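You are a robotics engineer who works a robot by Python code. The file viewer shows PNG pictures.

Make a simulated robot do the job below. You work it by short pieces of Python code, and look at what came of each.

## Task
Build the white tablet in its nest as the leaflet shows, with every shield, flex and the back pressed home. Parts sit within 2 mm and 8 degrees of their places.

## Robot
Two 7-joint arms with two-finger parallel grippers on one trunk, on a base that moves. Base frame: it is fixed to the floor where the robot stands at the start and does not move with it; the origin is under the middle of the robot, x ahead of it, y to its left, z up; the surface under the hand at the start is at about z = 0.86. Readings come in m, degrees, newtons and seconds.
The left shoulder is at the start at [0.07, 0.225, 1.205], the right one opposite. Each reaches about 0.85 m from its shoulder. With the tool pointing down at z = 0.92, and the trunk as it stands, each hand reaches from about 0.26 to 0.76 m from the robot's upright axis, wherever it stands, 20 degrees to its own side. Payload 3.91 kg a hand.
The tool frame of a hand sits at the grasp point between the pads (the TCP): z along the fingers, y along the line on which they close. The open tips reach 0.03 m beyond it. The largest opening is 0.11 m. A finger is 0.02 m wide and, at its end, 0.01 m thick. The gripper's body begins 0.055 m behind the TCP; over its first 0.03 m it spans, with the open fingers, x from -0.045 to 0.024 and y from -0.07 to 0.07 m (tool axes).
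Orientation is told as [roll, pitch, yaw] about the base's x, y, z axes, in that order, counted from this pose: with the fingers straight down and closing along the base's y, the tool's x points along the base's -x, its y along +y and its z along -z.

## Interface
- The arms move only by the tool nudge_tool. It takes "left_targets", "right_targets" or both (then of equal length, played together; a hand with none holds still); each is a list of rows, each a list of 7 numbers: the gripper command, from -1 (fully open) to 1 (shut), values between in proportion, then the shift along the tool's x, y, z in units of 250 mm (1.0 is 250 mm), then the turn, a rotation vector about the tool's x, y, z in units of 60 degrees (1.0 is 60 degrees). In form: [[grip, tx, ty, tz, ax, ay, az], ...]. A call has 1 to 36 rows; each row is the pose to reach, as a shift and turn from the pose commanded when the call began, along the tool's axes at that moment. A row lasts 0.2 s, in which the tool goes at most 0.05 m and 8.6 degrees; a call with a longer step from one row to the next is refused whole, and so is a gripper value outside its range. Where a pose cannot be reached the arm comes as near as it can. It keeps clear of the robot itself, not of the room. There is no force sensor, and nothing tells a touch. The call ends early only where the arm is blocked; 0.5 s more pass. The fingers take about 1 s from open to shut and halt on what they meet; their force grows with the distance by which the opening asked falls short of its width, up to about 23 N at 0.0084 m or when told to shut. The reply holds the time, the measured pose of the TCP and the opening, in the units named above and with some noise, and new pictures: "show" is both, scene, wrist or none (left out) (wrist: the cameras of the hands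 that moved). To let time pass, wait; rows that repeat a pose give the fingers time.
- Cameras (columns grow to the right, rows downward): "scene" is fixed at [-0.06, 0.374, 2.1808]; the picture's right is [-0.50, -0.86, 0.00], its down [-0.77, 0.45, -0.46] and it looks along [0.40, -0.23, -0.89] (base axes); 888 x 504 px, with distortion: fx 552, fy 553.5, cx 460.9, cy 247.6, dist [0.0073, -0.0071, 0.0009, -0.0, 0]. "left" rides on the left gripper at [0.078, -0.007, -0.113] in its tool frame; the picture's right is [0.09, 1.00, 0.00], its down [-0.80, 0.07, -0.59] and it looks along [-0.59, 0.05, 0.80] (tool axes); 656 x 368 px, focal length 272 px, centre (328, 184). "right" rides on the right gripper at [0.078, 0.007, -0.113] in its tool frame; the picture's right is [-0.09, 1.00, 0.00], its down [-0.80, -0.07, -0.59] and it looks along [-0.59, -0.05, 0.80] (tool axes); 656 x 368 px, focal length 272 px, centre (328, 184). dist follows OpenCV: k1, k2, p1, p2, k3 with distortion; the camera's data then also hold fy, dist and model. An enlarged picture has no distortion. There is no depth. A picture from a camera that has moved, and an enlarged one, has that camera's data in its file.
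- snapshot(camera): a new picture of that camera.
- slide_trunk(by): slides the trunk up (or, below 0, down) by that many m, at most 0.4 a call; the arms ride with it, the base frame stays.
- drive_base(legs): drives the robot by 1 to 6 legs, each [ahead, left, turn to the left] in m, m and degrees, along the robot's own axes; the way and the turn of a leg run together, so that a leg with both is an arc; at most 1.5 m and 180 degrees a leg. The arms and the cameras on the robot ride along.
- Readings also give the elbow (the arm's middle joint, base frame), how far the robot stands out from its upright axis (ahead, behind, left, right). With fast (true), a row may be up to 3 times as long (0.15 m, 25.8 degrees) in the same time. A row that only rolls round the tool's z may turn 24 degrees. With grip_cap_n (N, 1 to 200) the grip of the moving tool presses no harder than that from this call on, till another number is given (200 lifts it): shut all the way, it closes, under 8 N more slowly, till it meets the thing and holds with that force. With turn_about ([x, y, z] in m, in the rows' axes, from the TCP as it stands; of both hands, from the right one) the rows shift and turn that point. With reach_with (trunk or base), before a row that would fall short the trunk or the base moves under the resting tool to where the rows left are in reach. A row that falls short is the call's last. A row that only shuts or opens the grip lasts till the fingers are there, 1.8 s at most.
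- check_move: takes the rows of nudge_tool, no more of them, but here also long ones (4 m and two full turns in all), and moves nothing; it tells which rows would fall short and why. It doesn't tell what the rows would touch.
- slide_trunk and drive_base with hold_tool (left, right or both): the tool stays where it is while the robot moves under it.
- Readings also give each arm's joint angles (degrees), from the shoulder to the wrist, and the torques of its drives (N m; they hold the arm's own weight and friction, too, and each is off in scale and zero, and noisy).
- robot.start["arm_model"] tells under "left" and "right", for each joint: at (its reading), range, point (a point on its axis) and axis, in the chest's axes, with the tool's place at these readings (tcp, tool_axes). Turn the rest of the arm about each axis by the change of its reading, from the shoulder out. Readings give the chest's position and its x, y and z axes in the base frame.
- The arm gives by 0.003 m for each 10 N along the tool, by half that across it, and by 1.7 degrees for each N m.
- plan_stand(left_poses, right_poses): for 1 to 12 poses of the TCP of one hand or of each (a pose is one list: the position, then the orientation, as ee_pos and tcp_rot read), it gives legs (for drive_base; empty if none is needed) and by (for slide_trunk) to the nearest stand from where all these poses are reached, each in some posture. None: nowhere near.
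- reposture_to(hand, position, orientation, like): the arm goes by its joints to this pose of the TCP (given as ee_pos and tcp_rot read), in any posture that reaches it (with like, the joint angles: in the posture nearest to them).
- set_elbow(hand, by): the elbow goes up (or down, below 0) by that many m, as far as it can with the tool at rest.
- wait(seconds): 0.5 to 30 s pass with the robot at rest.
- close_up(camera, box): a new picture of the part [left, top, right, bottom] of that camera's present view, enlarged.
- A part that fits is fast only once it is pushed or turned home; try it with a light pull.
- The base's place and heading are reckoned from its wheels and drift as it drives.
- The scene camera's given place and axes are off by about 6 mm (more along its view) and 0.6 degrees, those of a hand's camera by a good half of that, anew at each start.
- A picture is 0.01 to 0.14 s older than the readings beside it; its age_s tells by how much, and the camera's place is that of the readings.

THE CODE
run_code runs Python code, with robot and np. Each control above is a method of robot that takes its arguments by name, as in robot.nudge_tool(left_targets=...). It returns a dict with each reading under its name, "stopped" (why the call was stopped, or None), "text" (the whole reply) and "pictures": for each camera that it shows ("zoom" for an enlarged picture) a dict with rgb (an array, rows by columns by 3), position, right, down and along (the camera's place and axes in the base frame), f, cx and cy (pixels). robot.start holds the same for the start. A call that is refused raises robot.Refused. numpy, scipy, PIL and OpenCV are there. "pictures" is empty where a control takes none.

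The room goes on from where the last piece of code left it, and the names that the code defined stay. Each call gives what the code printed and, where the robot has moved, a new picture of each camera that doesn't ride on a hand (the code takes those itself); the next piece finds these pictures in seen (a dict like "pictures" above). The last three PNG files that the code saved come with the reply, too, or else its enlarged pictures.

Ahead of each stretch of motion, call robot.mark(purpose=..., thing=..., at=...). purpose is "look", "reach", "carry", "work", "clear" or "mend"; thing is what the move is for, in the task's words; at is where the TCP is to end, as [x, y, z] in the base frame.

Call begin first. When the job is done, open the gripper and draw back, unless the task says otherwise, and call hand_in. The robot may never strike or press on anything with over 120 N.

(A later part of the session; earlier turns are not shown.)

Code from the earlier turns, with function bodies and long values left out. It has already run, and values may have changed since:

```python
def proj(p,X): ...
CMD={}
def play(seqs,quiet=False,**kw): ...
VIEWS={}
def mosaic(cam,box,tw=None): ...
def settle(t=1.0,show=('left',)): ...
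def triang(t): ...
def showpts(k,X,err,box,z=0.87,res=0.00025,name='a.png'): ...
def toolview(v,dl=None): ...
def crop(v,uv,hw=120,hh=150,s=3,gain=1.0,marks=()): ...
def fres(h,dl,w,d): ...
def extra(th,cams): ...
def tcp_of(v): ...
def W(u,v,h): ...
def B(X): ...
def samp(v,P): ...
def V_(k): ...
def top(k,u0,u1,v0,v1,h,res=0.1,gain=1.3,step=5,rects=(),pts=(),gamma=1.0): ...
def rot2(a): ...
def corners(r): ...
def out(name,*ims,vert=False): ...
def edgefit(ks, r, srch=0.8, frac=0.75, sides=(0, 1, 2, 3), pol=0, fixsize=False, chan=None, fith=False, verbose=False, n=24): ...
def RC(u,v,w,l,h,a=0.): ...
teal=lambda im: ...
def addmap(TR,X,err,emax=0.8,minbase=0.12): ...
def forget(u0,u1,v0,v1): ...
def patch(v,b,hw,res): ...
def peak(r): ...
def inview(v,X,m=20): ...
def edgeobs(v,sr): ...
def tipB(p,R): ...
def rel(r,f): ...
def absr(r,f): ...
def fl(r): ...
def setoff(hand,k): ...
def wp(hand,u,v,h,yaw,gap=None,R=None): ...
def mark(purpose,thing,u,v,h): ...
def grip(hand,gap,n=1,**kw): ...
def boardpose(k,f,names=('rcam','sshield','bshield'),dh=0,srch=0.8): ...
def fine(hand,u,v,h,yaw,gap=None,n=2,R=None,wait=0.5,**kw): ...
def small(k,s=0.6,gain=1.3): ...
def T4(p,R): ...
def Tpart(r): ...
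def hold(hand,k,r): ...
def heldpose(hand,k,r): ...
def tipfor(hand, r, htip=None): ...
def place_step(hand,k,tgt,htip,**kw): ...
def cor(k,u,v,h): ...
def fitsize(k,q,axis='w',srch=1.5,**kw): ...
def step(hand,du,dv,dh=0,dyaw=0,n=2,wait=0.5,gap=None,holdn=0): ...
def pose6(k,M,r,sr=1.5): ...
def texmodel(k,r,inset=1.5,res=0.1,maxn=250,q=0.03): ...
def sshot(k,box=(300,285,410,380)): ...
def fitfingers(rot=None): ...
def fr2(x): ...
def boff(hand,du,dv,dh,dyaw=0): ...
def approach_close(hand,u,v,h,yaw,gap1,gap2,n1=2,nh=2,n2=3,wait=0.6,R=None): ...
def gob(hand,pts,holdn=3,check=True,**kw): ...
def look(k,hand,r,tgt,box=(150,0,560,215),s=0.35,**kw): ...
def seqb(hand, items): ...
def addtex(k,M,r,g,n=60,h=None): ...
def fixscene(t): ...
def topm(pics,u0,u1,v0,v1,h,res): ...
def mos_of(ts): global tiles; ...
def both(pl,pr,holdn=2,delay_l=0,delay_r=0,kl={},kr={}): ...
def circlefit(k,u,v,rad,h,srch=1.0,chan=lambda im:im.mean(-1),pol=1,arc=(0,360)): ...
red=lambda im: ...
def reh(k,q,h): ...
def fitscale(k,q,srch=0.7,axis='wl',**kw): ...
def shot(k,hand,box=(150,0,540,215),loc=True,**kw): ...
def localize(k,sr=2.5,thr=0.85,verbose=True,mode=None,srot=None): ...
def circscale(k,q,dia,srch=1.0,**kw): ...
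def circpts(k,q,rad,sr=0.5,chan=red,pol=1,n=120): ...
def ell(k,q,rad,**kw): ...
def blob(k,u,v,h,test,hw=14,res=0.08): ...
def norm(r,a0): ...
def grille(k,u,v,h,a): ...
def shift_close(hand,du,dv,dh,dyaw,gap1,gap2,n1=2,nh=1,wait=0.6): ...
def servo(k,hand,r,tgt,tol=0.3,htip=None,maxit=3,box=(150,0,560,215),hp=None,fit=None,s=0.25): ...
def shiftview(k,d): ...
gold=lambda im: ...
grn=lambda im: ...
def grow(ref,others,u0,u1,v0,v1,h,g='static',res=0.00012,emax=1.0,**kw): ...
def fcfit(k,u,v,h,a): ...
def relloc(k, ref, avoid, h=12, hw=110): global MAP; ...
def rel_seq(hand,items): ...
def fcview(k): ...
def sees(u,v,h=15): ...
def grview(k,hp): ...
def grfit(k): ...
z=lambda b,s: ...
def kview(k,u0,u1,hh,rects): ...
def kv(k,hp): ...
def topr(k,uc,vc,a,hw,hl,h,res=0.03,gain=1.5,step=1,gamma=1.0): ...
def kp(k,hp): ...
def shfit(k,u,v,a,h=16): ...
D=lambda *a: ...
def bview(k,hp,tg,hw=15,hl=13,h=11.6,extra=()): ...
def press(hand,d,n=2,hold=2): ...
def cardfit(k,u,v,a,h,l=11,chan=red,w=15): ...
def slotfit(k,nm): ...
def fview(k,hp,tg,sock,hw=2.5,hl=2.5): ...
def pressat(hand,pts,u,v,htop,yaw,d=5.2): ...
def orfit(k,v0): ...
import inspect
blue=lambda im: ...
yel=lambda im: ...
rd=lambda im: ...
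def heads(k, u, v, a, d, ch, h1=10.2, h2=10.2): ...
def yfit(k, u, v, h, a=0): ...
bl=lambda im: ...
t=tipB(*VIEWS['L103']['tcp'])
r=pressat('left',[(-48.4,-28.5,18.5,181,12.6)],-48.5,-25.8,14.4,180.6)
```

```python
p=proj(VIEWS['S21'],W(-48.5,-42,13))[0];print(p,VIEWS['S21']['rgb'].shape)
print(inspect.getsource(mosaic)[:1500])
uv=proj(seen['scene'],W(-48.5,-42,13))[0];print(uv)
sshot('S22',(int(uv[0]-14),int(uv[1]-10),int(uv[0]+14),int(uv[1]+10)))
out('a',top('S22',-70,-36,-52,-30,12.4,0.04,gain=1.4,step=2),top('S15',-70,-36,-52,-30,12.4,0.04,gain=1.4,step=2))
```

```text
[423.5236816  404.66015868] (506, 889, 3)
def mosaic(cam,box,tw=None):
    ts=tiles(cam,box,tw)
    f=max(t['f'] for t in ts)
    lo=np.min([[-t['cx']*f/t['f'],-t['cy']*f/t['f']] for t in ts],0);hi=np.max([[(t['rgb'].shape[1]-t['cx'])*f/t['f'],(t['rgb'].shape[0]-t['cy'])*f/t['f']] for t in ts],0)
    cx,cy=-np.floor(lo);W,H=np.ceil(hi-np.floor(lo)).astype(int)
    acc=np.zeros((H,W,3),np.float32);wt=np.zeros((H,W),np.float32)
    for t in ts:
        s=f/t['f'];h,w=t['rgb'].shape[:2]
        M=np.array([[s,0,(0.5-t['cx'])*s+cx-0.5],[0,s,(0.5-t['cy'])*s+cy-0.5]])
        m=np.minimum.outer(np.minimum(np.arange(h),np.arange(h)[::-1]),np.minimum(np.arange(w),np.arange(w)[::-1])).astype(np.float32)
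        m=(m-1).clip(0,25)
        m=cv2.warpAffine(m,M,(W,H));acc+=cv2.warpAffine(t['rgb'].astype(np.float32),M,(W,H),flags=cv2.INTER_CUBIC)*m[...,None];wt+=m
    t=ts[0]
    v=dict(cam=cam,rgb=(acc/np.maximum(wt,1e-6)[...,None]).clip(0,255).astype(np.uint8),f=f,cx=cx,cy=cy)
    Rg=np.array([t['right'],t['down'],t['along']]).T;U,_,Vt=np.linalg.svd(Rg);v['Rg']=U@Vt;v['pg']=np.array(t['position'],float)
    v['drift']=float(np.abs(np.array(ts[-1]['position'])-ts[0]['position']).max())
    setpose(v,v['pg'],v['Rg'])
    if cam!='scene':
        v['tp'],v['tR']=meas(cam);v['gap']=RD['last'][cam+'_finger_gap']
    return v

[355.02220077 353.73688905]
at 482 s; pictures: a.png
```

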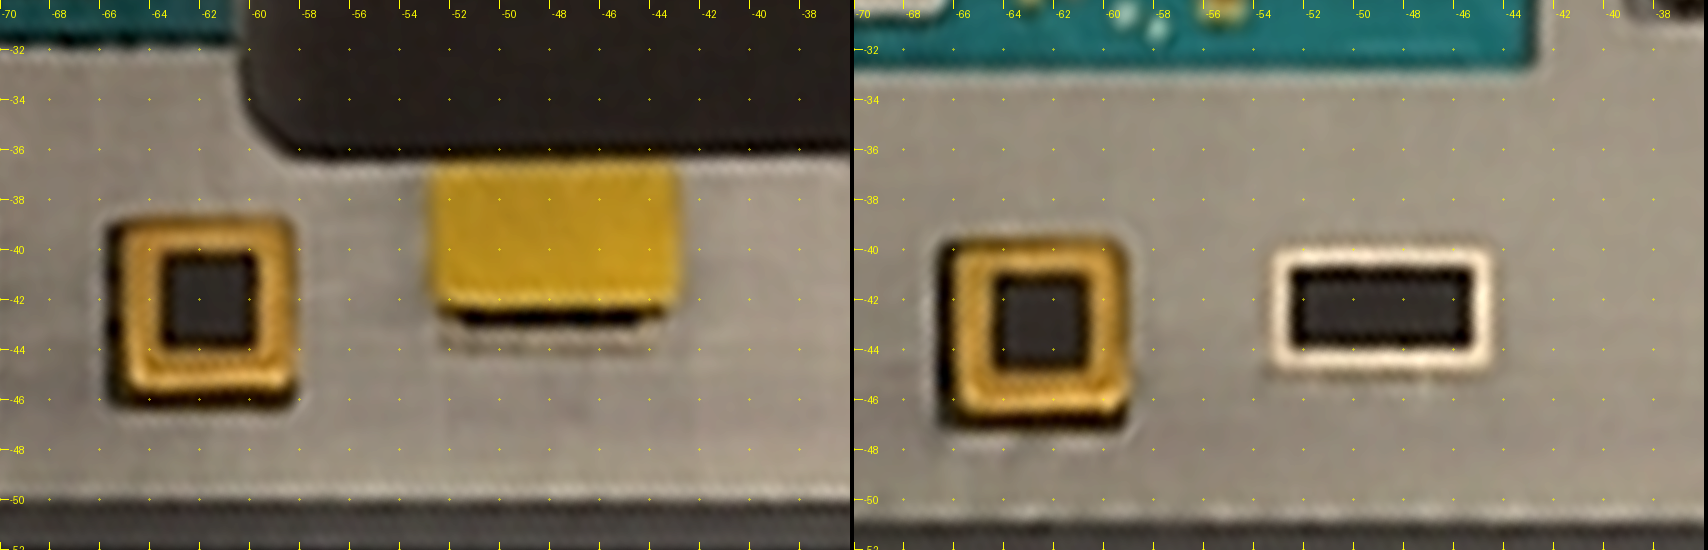

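```python
mark('work','yellow flex',-48.5,-40.5,20)
sq=rel_seq('left',[(0,0,4,None),(0,0,9,None),(0.3,-5,12.5,None),(0.4,-12,12,None),(0.4,-14,11,None),(0.4,-14,11,None)])
play({'left':sq});settle(0.5,())
shot('L105','left')
print(edgefit('L105',RC(-47.3,33.2,5,9,12.4,0),pol=1))
uv=proj(seen['scene'],W(-48.5,-36,13))[0]
sshot('S23',(int(uv[0]-14),int(uv[1]-10),int(uv[0]+14),int(uv[1]+10)))
out('a',top('L105',-60,-36,-42,-15,12.4,0.04,step=2,rects=[RC(-48.5,-25.7,9,5,12.4)],gain=1.8),top('S23',-70,-36,-52,-25,12.4,0.04,gain=1.4,step=2))
```

```text
t=483.4 left p=[0.4056, 0.3989, 0.9077] rot=[0.0, 0.0, -167.2] gap=0.0001 q=[92, 26, -116, 110, -65, -7, -7] err(mm)=[-1.5, 0.7, -2.5] (deg)=[0.0, 0.0, 0.2]
L105 frame pts 75/78 edges 14/21 med 0.25 e [-0.95  0.94  0.5  -0.01 -0.01 -0.08] sd [0.13 0.08 0.12] {'board': [0.01, -0.23], 'batt': [0.61, -0.21]}
   tip [-48.3  -41.31  18.59] yaw -179.29 tilt [-0.06 -0.06] | vis-cmd [-1.67 -1.17 -1.61] read-cmd [-1.05 -1.3  -2.6 ] gap 0.1
Traceback (most recent call last):
  File "code228", line 5, in <module>
    print(edgefit('L105',RC(-47.3,33.2,5,9,12.4,0),pol=1))
          ~~~~~~~^^^^^^^^^^^^^^^^^^^^^^^^^^^^^^^^^^^^^^^^
  File "code26", line 24, in edgefit
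    obs=np.array(obs);S=obs[:,0].astype(int);h0=r['h'];x0=np.array([r[k] for k in 'uvwlah'])
                        ~~~^^^^^
IndexError: too many indices for array: array is 1-dimensional, but 2 were indexed
at 484 s; pictures: scene, 3540_zoom.png, 3541_zoom.png, 3542_zoom.png
```

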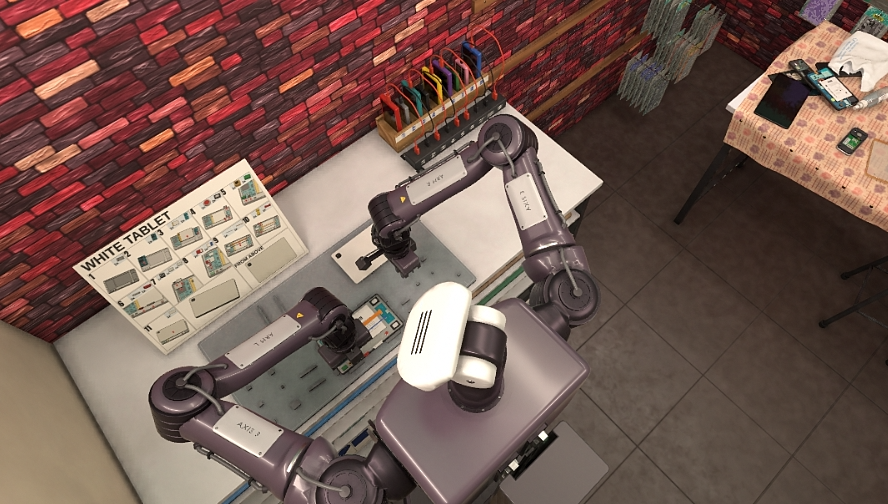

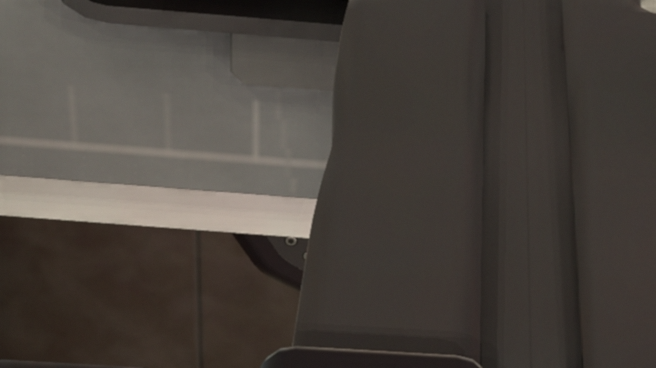

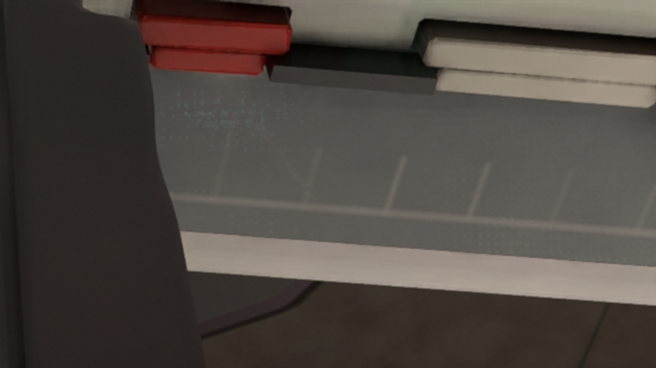

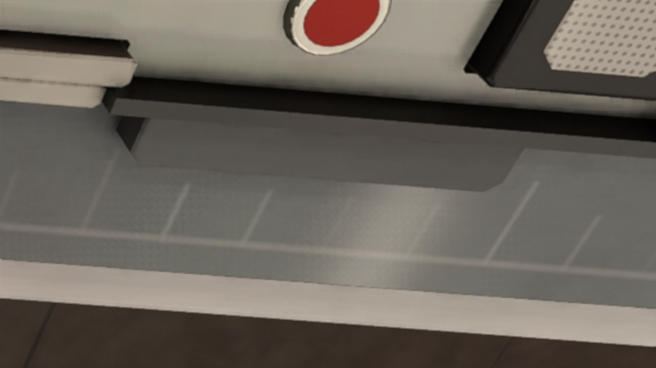

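```python
print(fitscale('L105',RC(-48.5,-25.0,10,6,14.8,0),srch=1.2,axis='w',sides=(1,2,3),chan=yel,pol=1))
print(edgefit('L105',RC(-48.5,-25.0,10,6,14.8,0),srch=1.2,sides=(1,2,3),chan=yel,pol=1,fixsize=True))
print(edgefit('L105',RC(-47.4,11.2,6,13,15.6,0),srch=0.9,chan=yel,pol=1))
out('a',top('L105',-60,-36,-36,-12,12.4,0.035,step=2,rects=[RC(-48.5,-25.6,9,5,12.4)],gain=1.8),top('L103',-60,-36,-36,-12,12.4,0.035,step=2,rects=[RC(-48.5,-25.85,9,5,12.4)],gain=1.8))
print(B(VIEWS['L105']['position']),B(VIEWS['L103']['position']))
```

```text
{'u': -48.56, 'v': -25.33, 'w': 10.0, 'l': 6.0, 'a': 0.37, 'h': 15.93, 'q': '0.00/[0, 24, 24, 24]'}
{'u': -48.5, 'v': -25.77, 'w': 10.0, 'l': 6.0, 'a': 0.39, 'h': 14.8, 'q': '0.04/[0, 24, 24, 24]'}
{'u': -47.45, 'v': 11.3, 'w': 5.96, 'l': 13.0, 'a': 0.2, 'h': 15.6, 'q': '0.00/[24, 24, 24, 24]'}
[-55.67636708  31.74755187 156.64560005] [-56.85263648  44.32590755 152.51032405]
at 484 s; pictures: a.png
```

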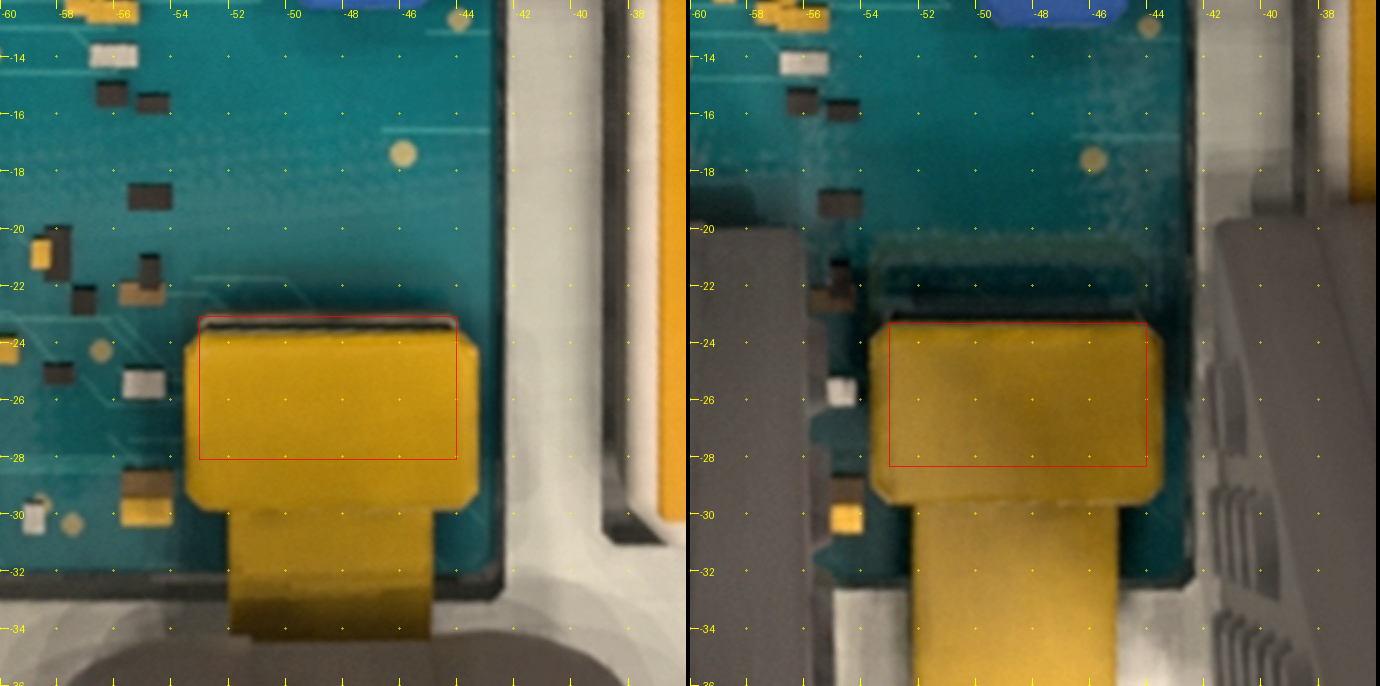

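```python
mark('work','yellow flex',-48.5,-40,15)
sq=rel_seq('left',[(0,0.8,-2.5,None),(0,0.9,-4,None),(0,0.9,-6.5,None),(0,0.9,-9,None),(0,0.9,-10.6,None),(0,0.9,-10.6,None),(0,0.9,-10.6,None)])
r=play({'left':sq});print(r['left_joint torques'])
shot('L106','left')
print(fitscale('L106',RC(-48.5,-25.0,10,6,14.8,0),srch=1.2,axis='w',sides=(1,2,3),chan=yel,pol=1))
print(edgefit('L106',RC(-48.5,-25.0,10,6,14.8,0),srch=1.2,sides=(1,2,3),chan=yel,pol=1,fixsize=True))
out('a',small('L106',0.3,1.3),top('L106',-60,-36,-36,-12,12.4,0.05,step=2,rects=[RC(-48.5,-25.6,9,5,12.4)],gain=1.8))
```

```text
t=485.4 left p=[0.4071, 0.399, 0.906] rot=[-0.1, -0.1, -167.3] gap=0.0001 q=[92, 26, -117, 109, -65, -7, -8] err(mm)=[-0.9, 0.6, 6.4] (deg)=[0.08, 0.12, 0.1]
[16.29, -0.12, 4.24, -2.32, 0.7, -0.56, 0.01]
L106 frame pts 78/81 edges 13/18 med 0.23 e [-1.95  0.77  0.31  0.    0.01 -0.08] sd [0.14 0.07 0.12] {'board': [0.1, -0.22], 'batt': [0.64, -0.28]}
   tip [-48.34 -40.1   15.79] yaw -179.38 tilt [-0.1  -0.14] | vis-cmd [-1.69 -0.83  6.19] read-cmd [-0.74 -0.73  6.4 ] gap 0.1
{'u': -48.42, 'v': -25.31, 'w': 10.0, 'l': 6.0, 'a': 0.36, 'h': 15.9, 'q': '0.00/[0, 24, 24, 24]'}
{'u': -48.36, 'v': -25.75, 'w': 10.0, 'l': 6.0, 'a': 0.42, 'h': 14.8, 'q': '0.03/[0, 24, 24, 24]'}
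at 486 s; pictures: scene, a.png
```

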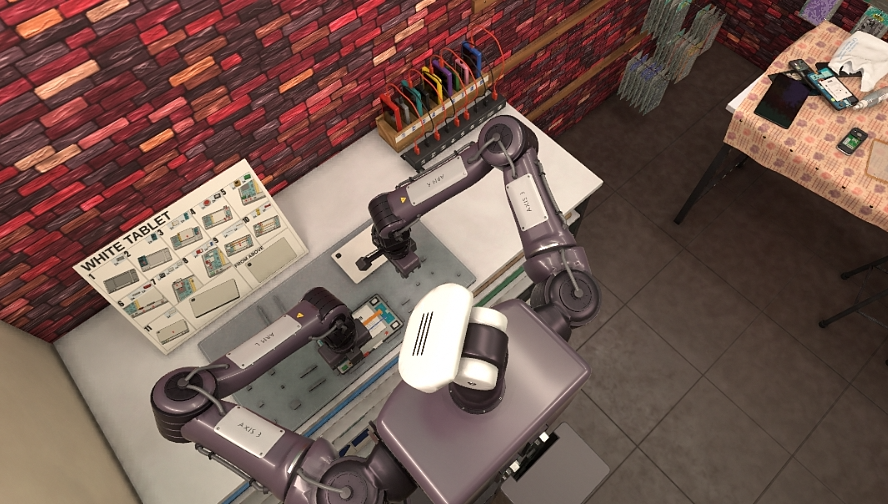

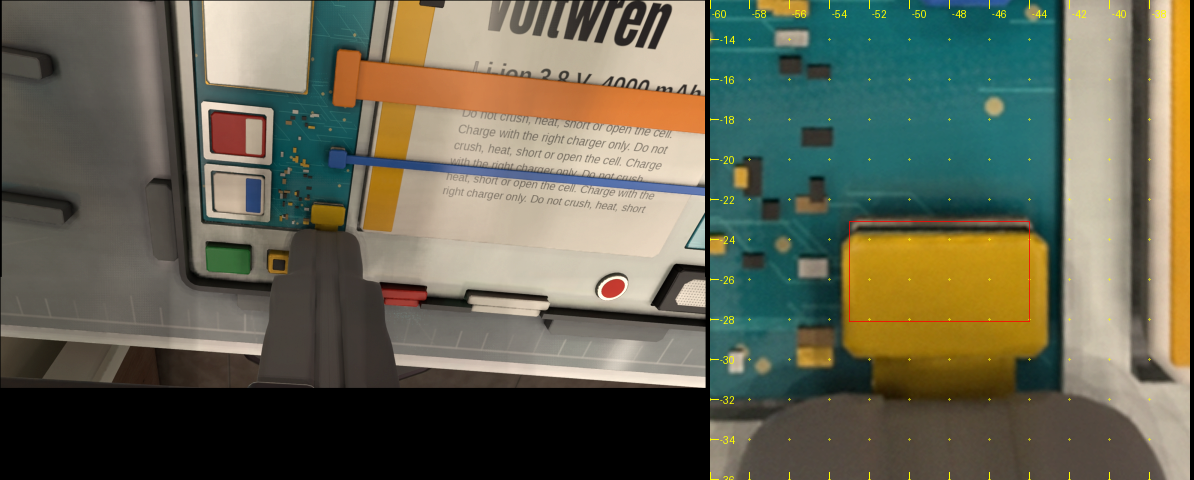

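```python
boff('right',-0.8,-0.5,-0.3)
mark('carry','red flex',-44.3,33.4,18.5)
tl=tipB(CMD['left']['p'],CMD['left']['R'])
r=both([(tl[0]-1.5,tl[1]+0.3,45,180.6,0),(-130,185,55,270,30)],
       [(-30,33.4,42,270.3),(-44.3,33.4,29,270.3),(-44.3,33.4,18.5,270.3)],delay_r=8,kl=dict(vstart=0.006,rnd=0.02),kr=dict(vend=0.003,rnd=0.02))
shot('R72','right',box=(110,0,540,215));sshot('S24',(315,293,402,375))
t=tipB(*VIEWS['R72']['tcp'])
R1,R2=heads('R72',t[0]-3,t[1],180,18,rd,t[2]+2.2,t[2]+0.8)
print(edgefit('R72',RC(-47.3,33.4,5,9,12.4,0),pol=1,sides=(0,2,3),fixsize=True))
out('a',small('R72',0.3,1.0),top('R72',-56,-20,24,43,12.4,0.045,step=2,rects=[RC(-47.3,33.4,5,9,12.4)],gain=1.5))
out('b',top('R72',-62,-36,-50,-18,12.4,0.05,step=2,gain=1.3),top('S24',-62,-36,-50,-18,12.4,0.05,step=2,gain=1.3))
```

```text
t=491.0 left p=[0.6101, 0.5244, 0.9477] rot=[-0.1, 0.1, -77.9] gap=0.0302 q=[90, 17, -110, 55, -72, 11, 40] err(mm)=[0.2, -0.7, 2.7] (deg)=[0.08, 0.12, 0.1]
t=491.0 right p=[0.4775, 0.4112, 0.9108] rot=[-0.1, 0.0, -77.8] gap=0.0098 q=[93, -9, -121, 74, -60, 12, -96] err(mm)=[-2.6, 0.6, 2.0] (deg)=[-0.02, 0.1, -0.1]
R72 frame pts 56/59 edges 26/28 med 0.40 e [-1.3   0.38 -0.02 -0.01  0.02 -0.19] sd [0.07 0.09 0.13] {'board': [0.15, 0.11], 'batt': [0.82, 0.05]}
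   tip [-45.61  31.21  21.05] yaw -89.97 tilt [-0.16 -0.04] | vis-cmd [-2.13 -2.61  2.25] read-cmd [-1.13 -2.43  2.  ] gap 9.8
{'u': -47.87, 'v': 31.18, 'w': 6.0, 'l': 10.0, 'a': 180.23, 'h': 21.88, 'q': '0.02/[24, 0, 24, 24]'} 
 {'u': -30.21, 'v': 31.03, 'w': 6.0, 'l': 10.0, 'a': 179.45, 'h': 21.02, 'q': '0.02/[24, 0, 23, 24]'}
  head rel tip along 2.26 across 0.03 dh 0.83 | dist 17.66 angle 179.51
{'u': -47.16, 'v': 33.84, 'w': 5.0, 'l': 9.0, 'a': -0.59, 'h': 12.4, 'q': '0.01/[18, 0, 5, 23]'}
at 491 s; pictures: scene, a.png, b.png
```

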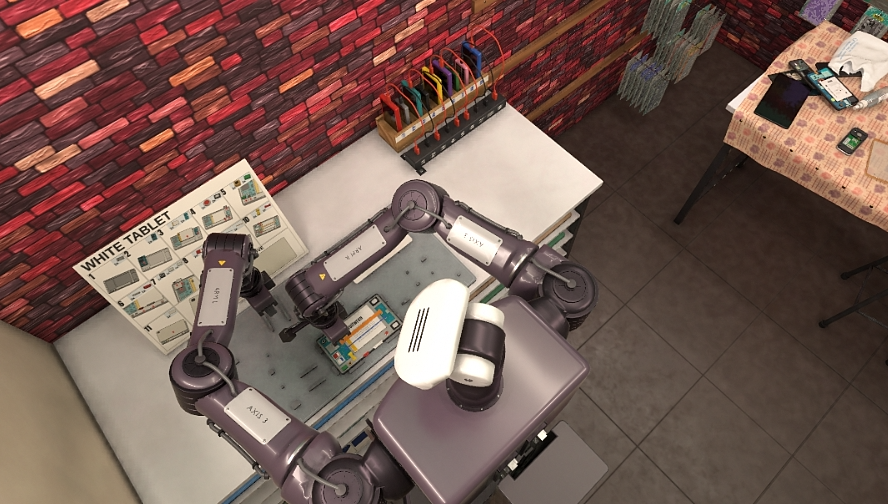

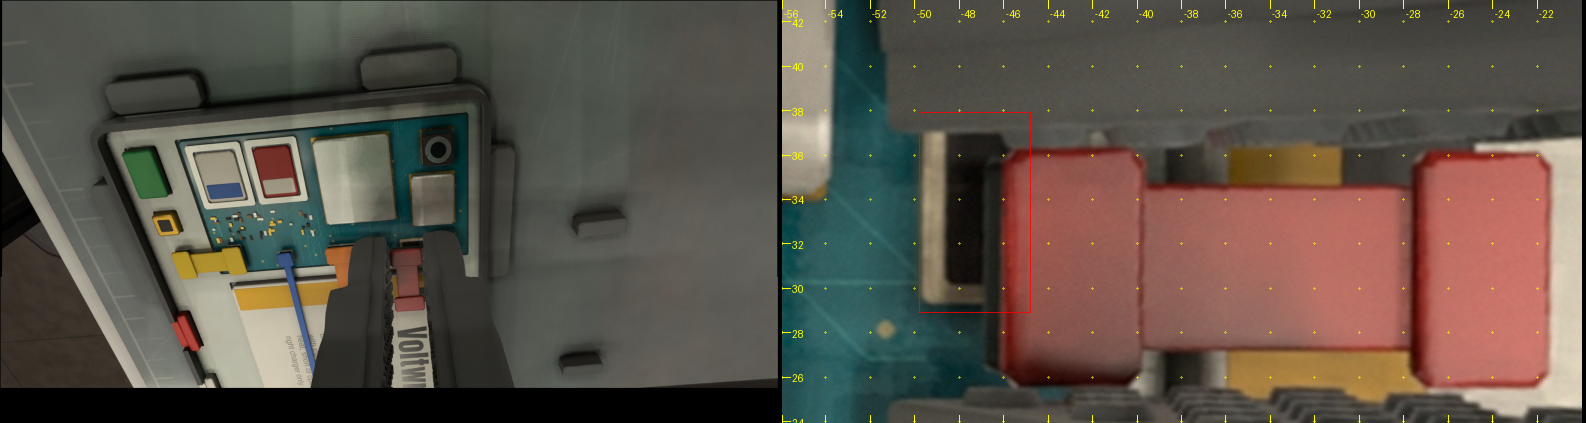

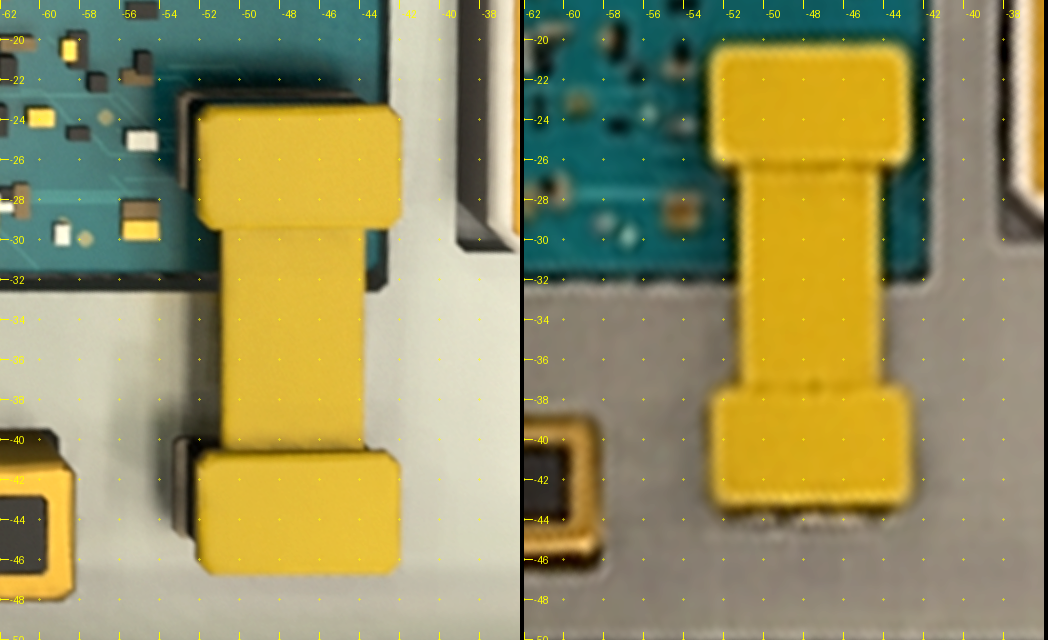

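```python
mark('carry','red flex',-44,33.8,17)
step('right',1.4,2.2,-3.6,dyaw=0.2,n=2,wait=0.5)
def rlook(k,dh=2.1):
    shot(k,'right');t=tipB(*VIEWS[k]['tcp'])
    A=edgefit(k,RC(t[0]-3.2,t[1],6,10,t[2]+dh,0),srch=0.9,sides=(0,1,2),chan=rd,pol=1,fixsize=True)
    A2=edgefit(k,RC(t[0]+14.8,t[1],6,10,t[2]+dh-1.4,0),srch=0.9,sides=(0,1,2),chan=rd,pol=1,fixsize=True)
    print('thick',A['u'],A['v'],A['q'],'thin',A2['u'],A2['v'],A2['q'])
    try: print('socket',edgefit(k,RC(-47.2,33.7,5,9,12.4,0),pol=1,sides=(3,),fixsize=True))
    except Exception: pass
    try: print('orange',edgefit(k,RC(-47.3,-8.4,5,5,15,0),srch=0.9,chan=bl,pol=1))
    except Exception: pass
    out('a',top(k,-56,-20,24,43,12.4,0.04,step=2,rects=[RC(-47.16,33.8,5,9,12.4)],gain=1.5))
rlook('R73')
```

```text
t=491.7 right p=[0.4822, 0.4094, 0.9071] rot=[-0.2, -0.1, -77.8] gap=0.0098 q=[93, -9, -122, 73, -60, 12, -96] err(mm)=[-0.4, -0.3, 1.9] (deg)=[-0.14, 0.17, -0.3]
extra time 0.3
R73 frame pts 49/52 edges 24/27 med 0.45 e [-0.72 -0.16  0.17 -0.    0.03 -0.21] sd [0.07 0.09 0.13] {'board': [0.13, 0.11], 'batt': [0.86, 0.0]}
   tip [-43.57  34.31  17.  ] yaw -90.02 tilt [-0.26 -0.15] | vis-cmd [-1.55 -1.65  1.8 ] read-cmd [ 0.16 -0.61  2.  ] gap 9.8
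thick -46.51 34.29 0.04/[23, 22, 24, 0] thin -28.64 34.12 0.02/[24, 24, 24, 0]
socket {'u': -47.16, 'v': 33.7, 'w': 5.0, 'l': 9.0, 'a': -0.43, 'h': 12.4, 'q': '0.01/[0, 0, 0, 24]'}
orange {'u': -47.2, 'v': -8.63, 'w': 5.09, 'l': 5.03, 'a': 0.29, 'h': 15.0, 'q': '0.02/[24, 24, 24, 23]'}
at 492 s; pictures: scene, a.png
```

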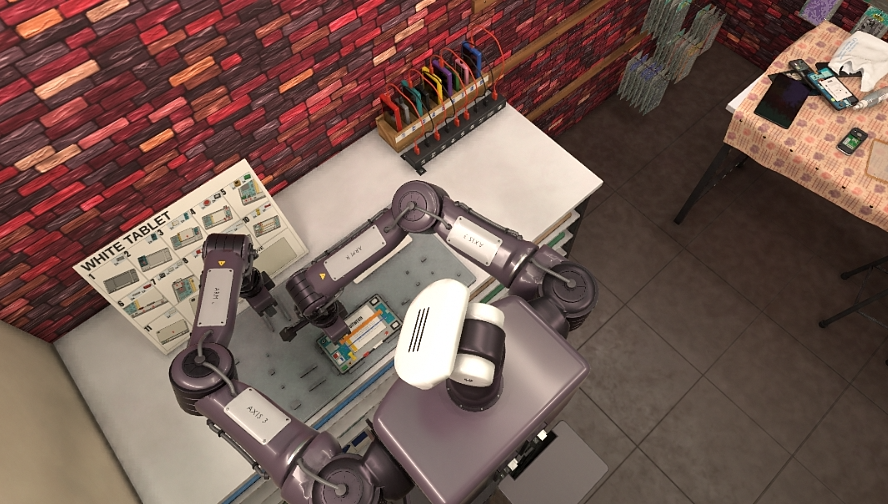

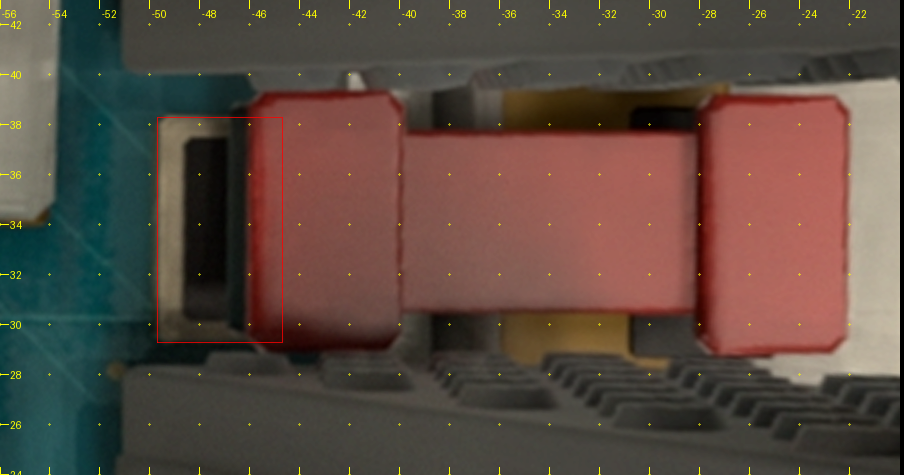

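```python
mark('carry','red flex',-44.2,33.8,14.5)
play({'right':rel_seq('right',[(-0.6,-0.45,-1.2,None),(-0.6,-0.45,-2.6,None)])});settle(0.5,())
rlook('R74')
```

```text
t=493.0 right p=[0.4814, 0.4117, 0.9045] rot=[-0.1, 0.0, -77.3] gap=0.0098 q=[92, -10, -122, 72, -60, 12, -97] err(mm)=[-0.6, 1.5, 1.9] (deg)=[-0.02, 0.1, 0.2]
R74 frame pts 37/39 edges 27/27 med 0.37 e [-1.81 -0.02  1.29 -0.02  0.01  0.08] sd [0.06 0.07 0.13] {'board': [0.16, 0.14]}
   tip [-45.63  34.27  14.49] yaw -89.33 tilt [-0.1  -0.15] | vis-cmd [-3.01 -1.33  1.89] read-cmd [-1.51 -0.28  1.9 ] gap 9.8
thick -48.6 34.22 0.04/[24, 23, 24, 0] thin -30.59 34.28 0.01/[24, 24, 24, 0]
socket {'u': -47.0, 'v': 33.7, 'w': 5.0, 'l': 9.0, 'a': -0.03, 'h': 12.4, 'q': '0.01/[0, 0, 0, 22]'}
orange {'u': -47.12, 'v': -8.58, 'w': 5.12, 'l': 5.04, 'a': 0.65, 'h': 15.0, 'q': '0.02/[24, 24, 24, 24]'}
at 496 s; pictures: scene, a.png
```

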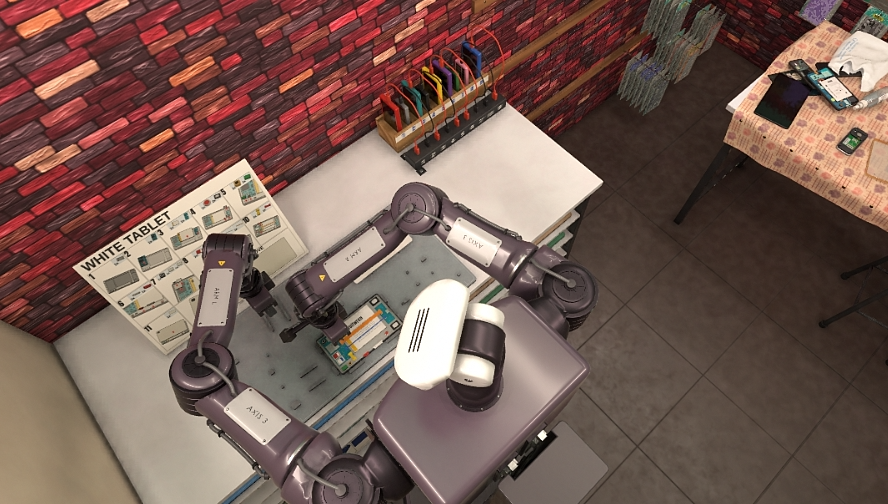

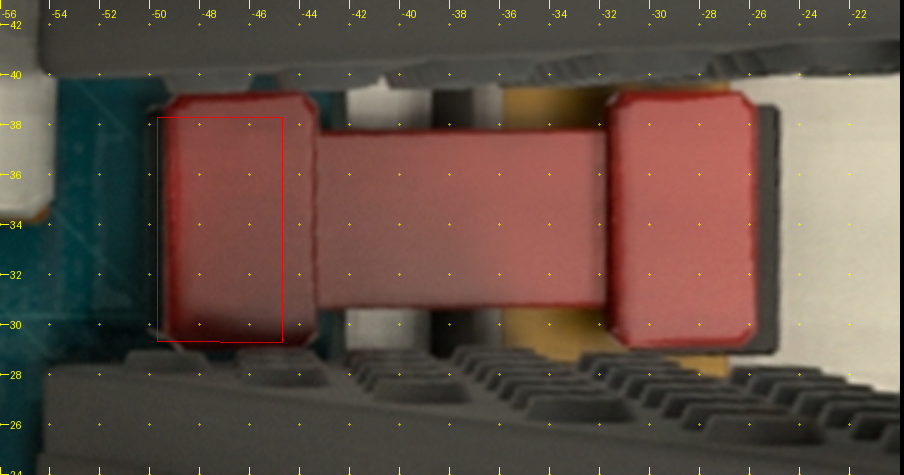

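```python
step('right',1.2,-0.3,0.1,n=1,wait=0.5)
rlook('R75')
```

```text
t=496.2 right p=[0.4807, 0.4093, 0.905] rot=[-0.2, 0.0, -77.3] gap=0.0098 q=[93, -9, -122, 72, -60, 12, -96] err(mm)=[-1.2, 0.4, 2.3] (deg)=[-0.04, 0.2, 0.2]
extra time 2.2
R75 frame pts 37/40 edges 27/28 med 0.36 e [-1.92  1.12  0.21 -0.01  0.02 -0.04] sd [0.06 0.07 0.13] {'board': [0.25, -0.02]}
   tip [-44.49  33.5   14.6 ] yaw -89.34 tilt [-0.2  -0.13] | vis-cmd [-3.06 -1.74  1.9 ] read-cmd [-0.83 -1.2   2.3 ] gap 9.8
thick -47.46 33.46 0.04/[24, 23, 24, 0] thin -29.54 33.55 0.02/[24, 24, 24, 0]
socket {'u': -47.16, 'v': 33.7, 'w': 5.0, 'l': 9.0, 'a': -1.81, 'h': 12.4, 'q': '0.04/[0, 0, 0, 21]'}
orange {'u': -47.06, 'v': -8.75, 'w': 5.11, 'l': 5.04, 'a': 0.68, 'h': 15.0, 'q': '0.02/[24, 24, 24, 23]'}
at 498 s; pictures: scene, a.png
```

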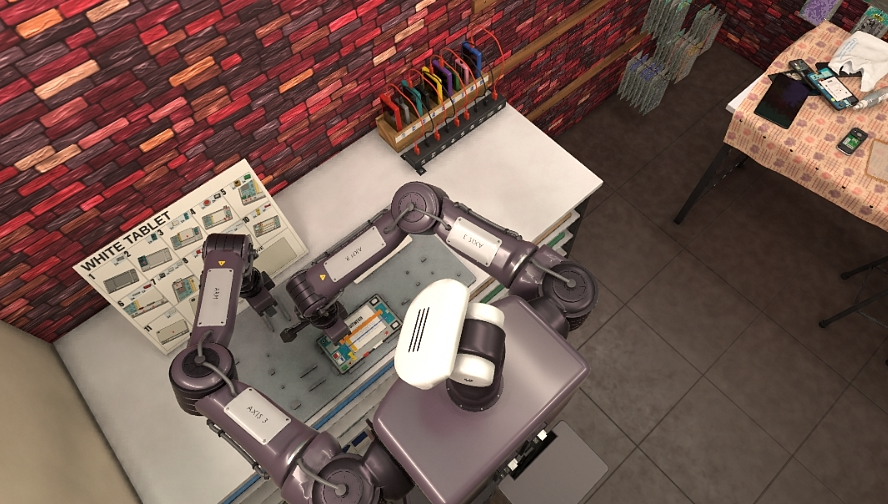

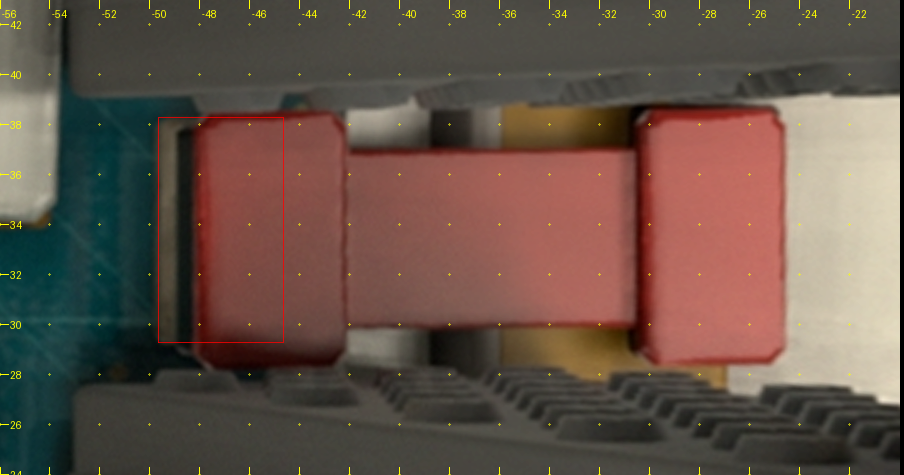

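```python
mark('clear','red flex',-44.4,33.5,14.6)
grip('right',12.3);settle(0.5,())
def rlook2(k):
    shot(k,'right')
    A=edgefit(k,RC(-47.3,33.6,6,10,15.2,0),srch=1.2,sides=(0,1,2),chan=rd,pol=1,fixsize=True)
    A2=edgefit(k,RC(-29.3,33.6,6,10,15.2,0),srch=1.2,sides=(0,1,2),chan=rd,pol=1,fixsize=True)
    print('thick',A['u'],A['v'],A['q'],'thin',A2['u'],A2['v'],A2['q'])
    try: print('coax',edgefit(k,RC(-47.3,-8.4,5,5,15,0),srch=0.9,chan=bl,pol=1))
    except Exception: pass
    out('a',top(k,-56,-20,24,43,12.4,0.04,step=2,rects=[RC(-47.05,33.67,5,9,12.4)],gain=1.5))
rlook2('R76')
```

```text
t=499.4 right p=[0.4809, 0.409, 0.905] rot=[-0.1, 0.2, -77.3] gap=0.0127 q=[93, -9, -122, 73, -60, 11, -96] err(mm)=[-1.0, 0.1, 2.3] (deg)=[0.17, 0.14, 0.2]
R76 frame pts 50/55 edges 24/25 med 0.34 e [-1.07  1.04  0.24 -0.01  0.02 -0.06] sd [0.07 0.07 0.13] {'board': [0.09, 0.03], 'batt': [0.77, -0.09]}
   tip [-43.45  33.7   14.52] yaw -89.35 tilt [-0.04  0.16] | vis-cmd [-1.87 -1.62  1.82] read-cmd [-0.27 -1.01  2.4 ] gap 12.7
thick -47.51 33.67 0.02/[24, 21, 24, 0] thin -29.55 33.17 0.02/[24, 24, 24, 0]
coax {'u': -47.22, 'v': -8.75, 'w': 5.09, 'l': 5.01, 'a': 0.17, 'h': 15.0, 'q': '0.01/[24, 24, 24, 24]'}
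at 500 s; pictures: scene, a.png
```

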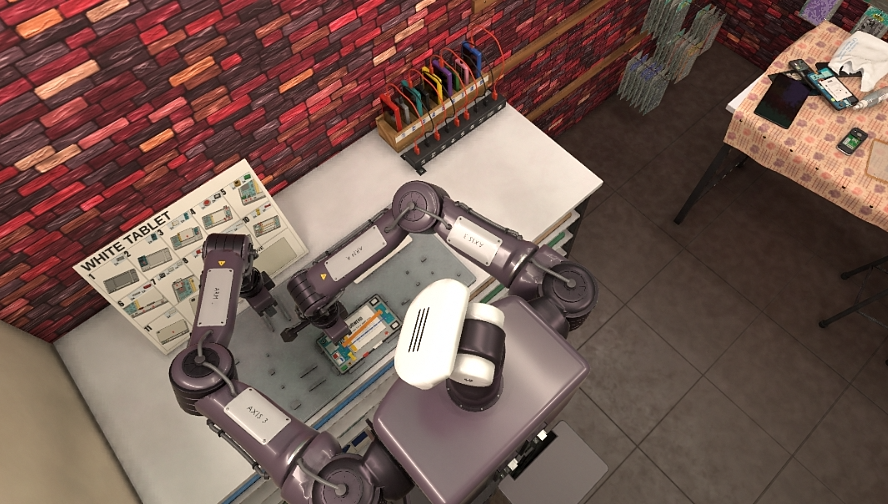

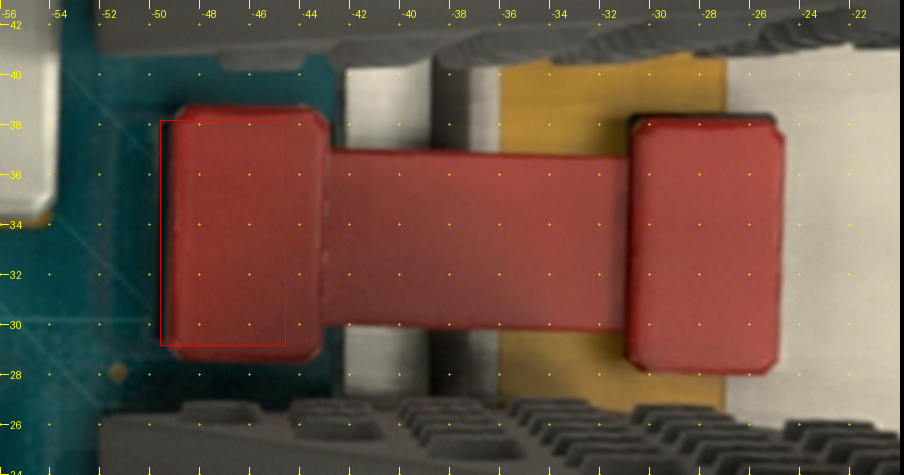

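```python
boff('right',-1.9,-1.5,1.2)
mark('work','red flex',-47.2,33.7,15)
r=pressat('right',[(-43.5,33.75,19.5,270.5,12.3)],-47.2,33.7,15.3,270.3,d=5.0)
print(r['right_joint torques'])
shot('R77','right');sshot('S25',(315,293,402,375))
out('a',small('R77',0.3,1.0),top('S25',-60,-15,20,48,15,0.08,gain=1.4))
```

```text
t=501.8 right p=[0.4793, 0.4127, 0.9042] rot=[0.0, 0.1, -77.7] gap=0.0000 q=[92, -10, -122, 72, -60, 12, -96] err(mm)=[-1.7, 0.1, 5.1] (deg)=[0.1, 0.02, 0.0]
[13.27, -0.47, 3.93, -1.54, 0.04, -0.03, 0.02]
R77 frame pts 40/45 edges 27/28 med 0.38 e [-1.53  0.42  1.63  0.    0.02 -0.01] sd [0.06 0.06 0.11] {'board': [-0.03, 0.03]}
   tip [-46.39  33.01  14.99] yaw -89.79 tilt [-0.15  0.12] | vis-cmd [-1.03 -2.11  5.89] read-cmd [-0.43 -1.66  5.1 ] gap 0.0
at 502 s; pictures: scene, a.png
```

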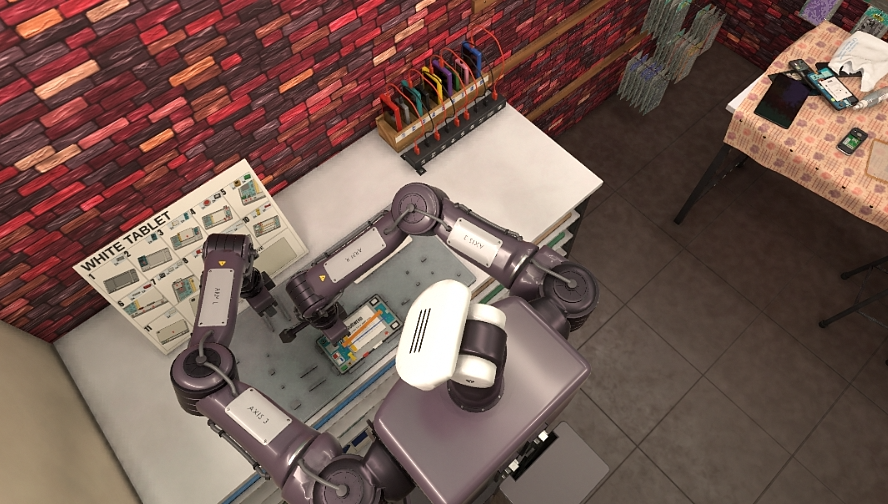

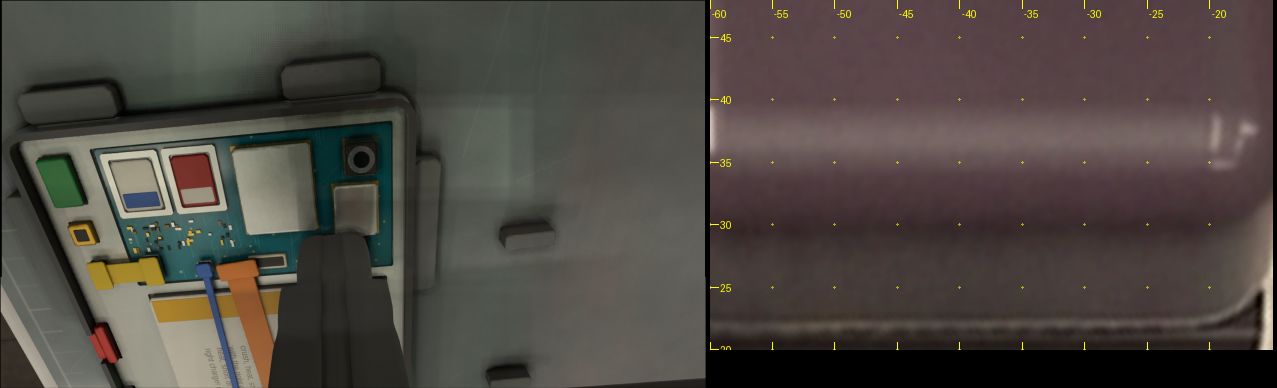

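```python
out('a',*[top(k,-58,-28,-14,28,15,0.08,gain=1.6,step=5) for k in ('R72','R74','R75','R76','R77')])
out('b',top('S24',-60,100,-20,40,15,0.15,gain=1.4,step=10),top('S25',-60,100,-20,40,15,0.15,gain=1.4,step=10),vert=True)
```

```text
at 502 s; pictures: a.png, b.png
```

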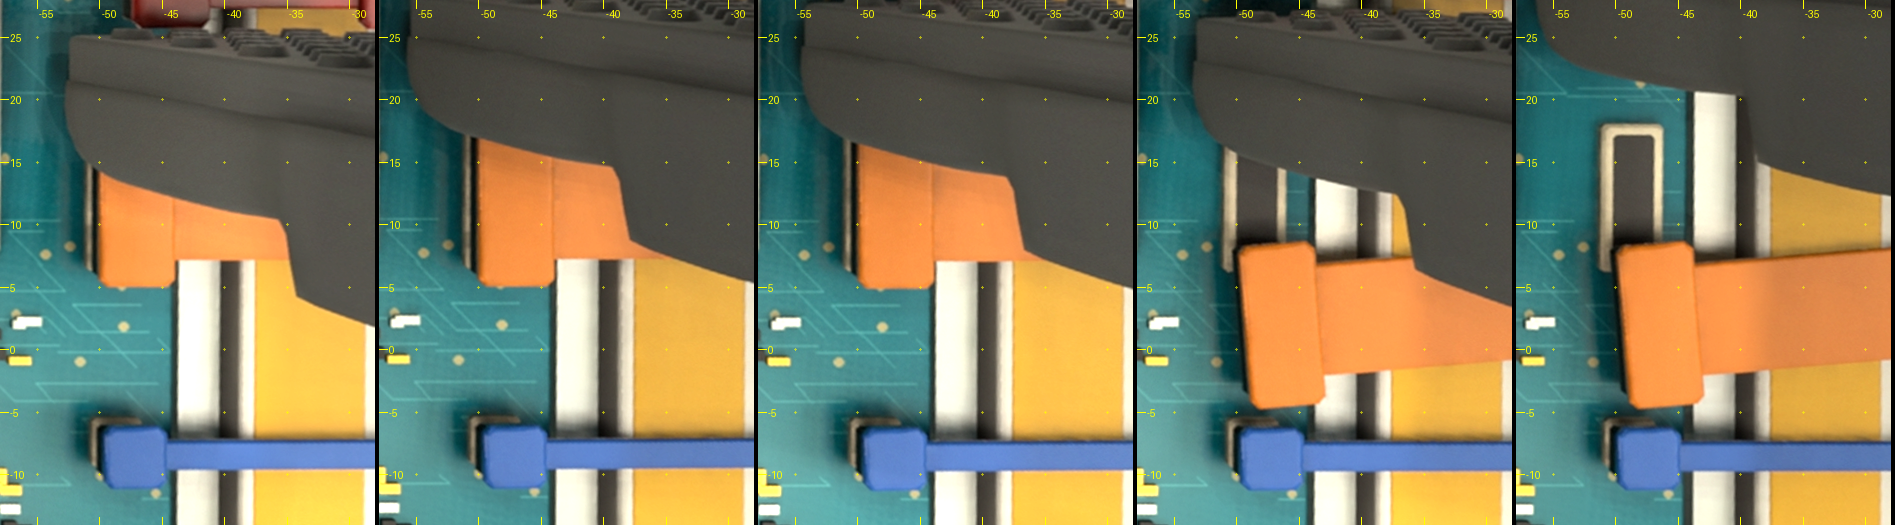

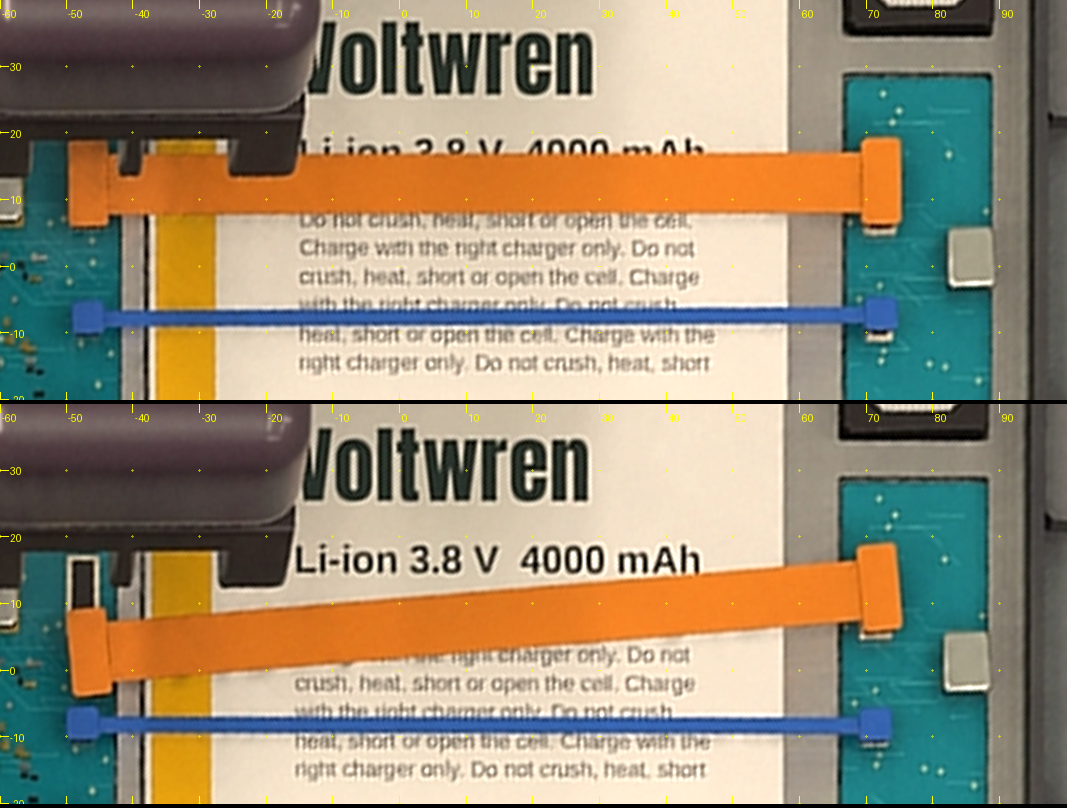

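```python
mark('mend','orange flex',-14,8,18)
boff('right',-1.5,-1.5,1.2)
tr=tipB(CMD['right']['p'],CMD['right']['R'])
gob('right',[(tr[0]-1.5,tr[1]-1.5,24,270.3,0),(-14,8,24,272.5,0),(-14,8,18,272.5,0)],holdn=2,vstart=0.005,vend=0.003,rnd=0.006)
def olook(k,ks,v0,a0):
    shot(k,'right');sshot(ks,(315,293,402,375))
    A=edgefit(k,RC(-46.9,v0,6,13,15.2,a0),srch=1.5,sides=(0,1,2,3),chan=yel,pol=1,fixsize=True)
    C=edgefit(k,RC(-47.3,-8.6,5,5,15.2,0),srch=0.9,chan=bl,pol=1,fixsize=True)
    A2=edgefit(ks,RC(71.8,12.3,6,13,15.2,a0),srch=1.5,sides=(0,1,2),chan=yel,pol=1,fixsize=True)
    C2=edgefit(ks,RC(71.5,-7.8,5,5,15.2,0),srch=1.2,sides=(0,1,2),chan=bl,pol=1,fixsize=True)
    print('left head',A['u'],A['v'],A['a'],A['q'],' rel coax',round(A['u']-C['u'],2),round(A['v']-C['v']-20.25,2))
    print('right head',A2['u'],A2['v'],A2['q'],' rel coax',round(A2['u']-C2['u'],2),round(A2['v']-C2['v']-19.9,2))
    out('a',top(k,-58,-24,-14,42,15.2,0.1,gain=1.6,step=5),top(ks,-60,100,-20,40,15,0.15,gain=1.4,step=10))
olook('R78','S26',1.9,4.8)
A=edgefit('R78',RC(-47.3,33.6,6,10,15.2,0),srch=1.2,sides=(0,1,2),chan=rd,pol=1,fixsize=True);print('red thick',A)
print(edgefit('R78',RC(-38.3,33.6,10,7,14.6,0),srch=1.2,sides=(0,2),chan=rd,pol=1,fixsize=True))
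```

```text
t=503.6 right p=[0.4599, 0.3754, 0.9081] rot=[-0.1, 0.1, -75.6] gap=0.0000 q=[94, -2, -121, 85, -59, 7, -95] err(mm)=[-2.8, 0.2, 1.3] (deg)=[0.07, 0.12, -0.1]
R78 frame pts 49/52 edges 18/19 med 0.37 e [-0.45  0.28  0.07 -0.01 -0.    0.01] sd [0.07 0.07 0.13] {'board': [-0.08, -0.06], 'batt': [0.59, -0.05]}
   tip [-13.     7.22  16.38] yaw -87.52 tilt [-0.03 -0.08] | vis-cmd [-0.54 -2.27 -0.42] read-cmd [-0.77 -2.69  1.3 ] gap 0.0
left head -46.59 1.94 4.77 0.02/[24, 24, 24, 24]  rel coax 0.96 -9.55
right head 71.92 12.48 0.06/[13, 23, 16, 0]  rel coax 0.71 0.69
red thick {'u': -47.23, 'v': 33.86, 'w': 6.0, 'l': 10.0, 'a': -1.34, 'h': 15.2, 'q': '0.02/[24, 23, 24, 0]'}
{'u': -38.3, 'v': 33.55, 'w': 10.0, 'l': 7.0, 'a': -1.8, 'h': 14.6, 'q': '0.02/[24, 0, 24, 0]'}
at 504 s; pictures: scene, a.png
```

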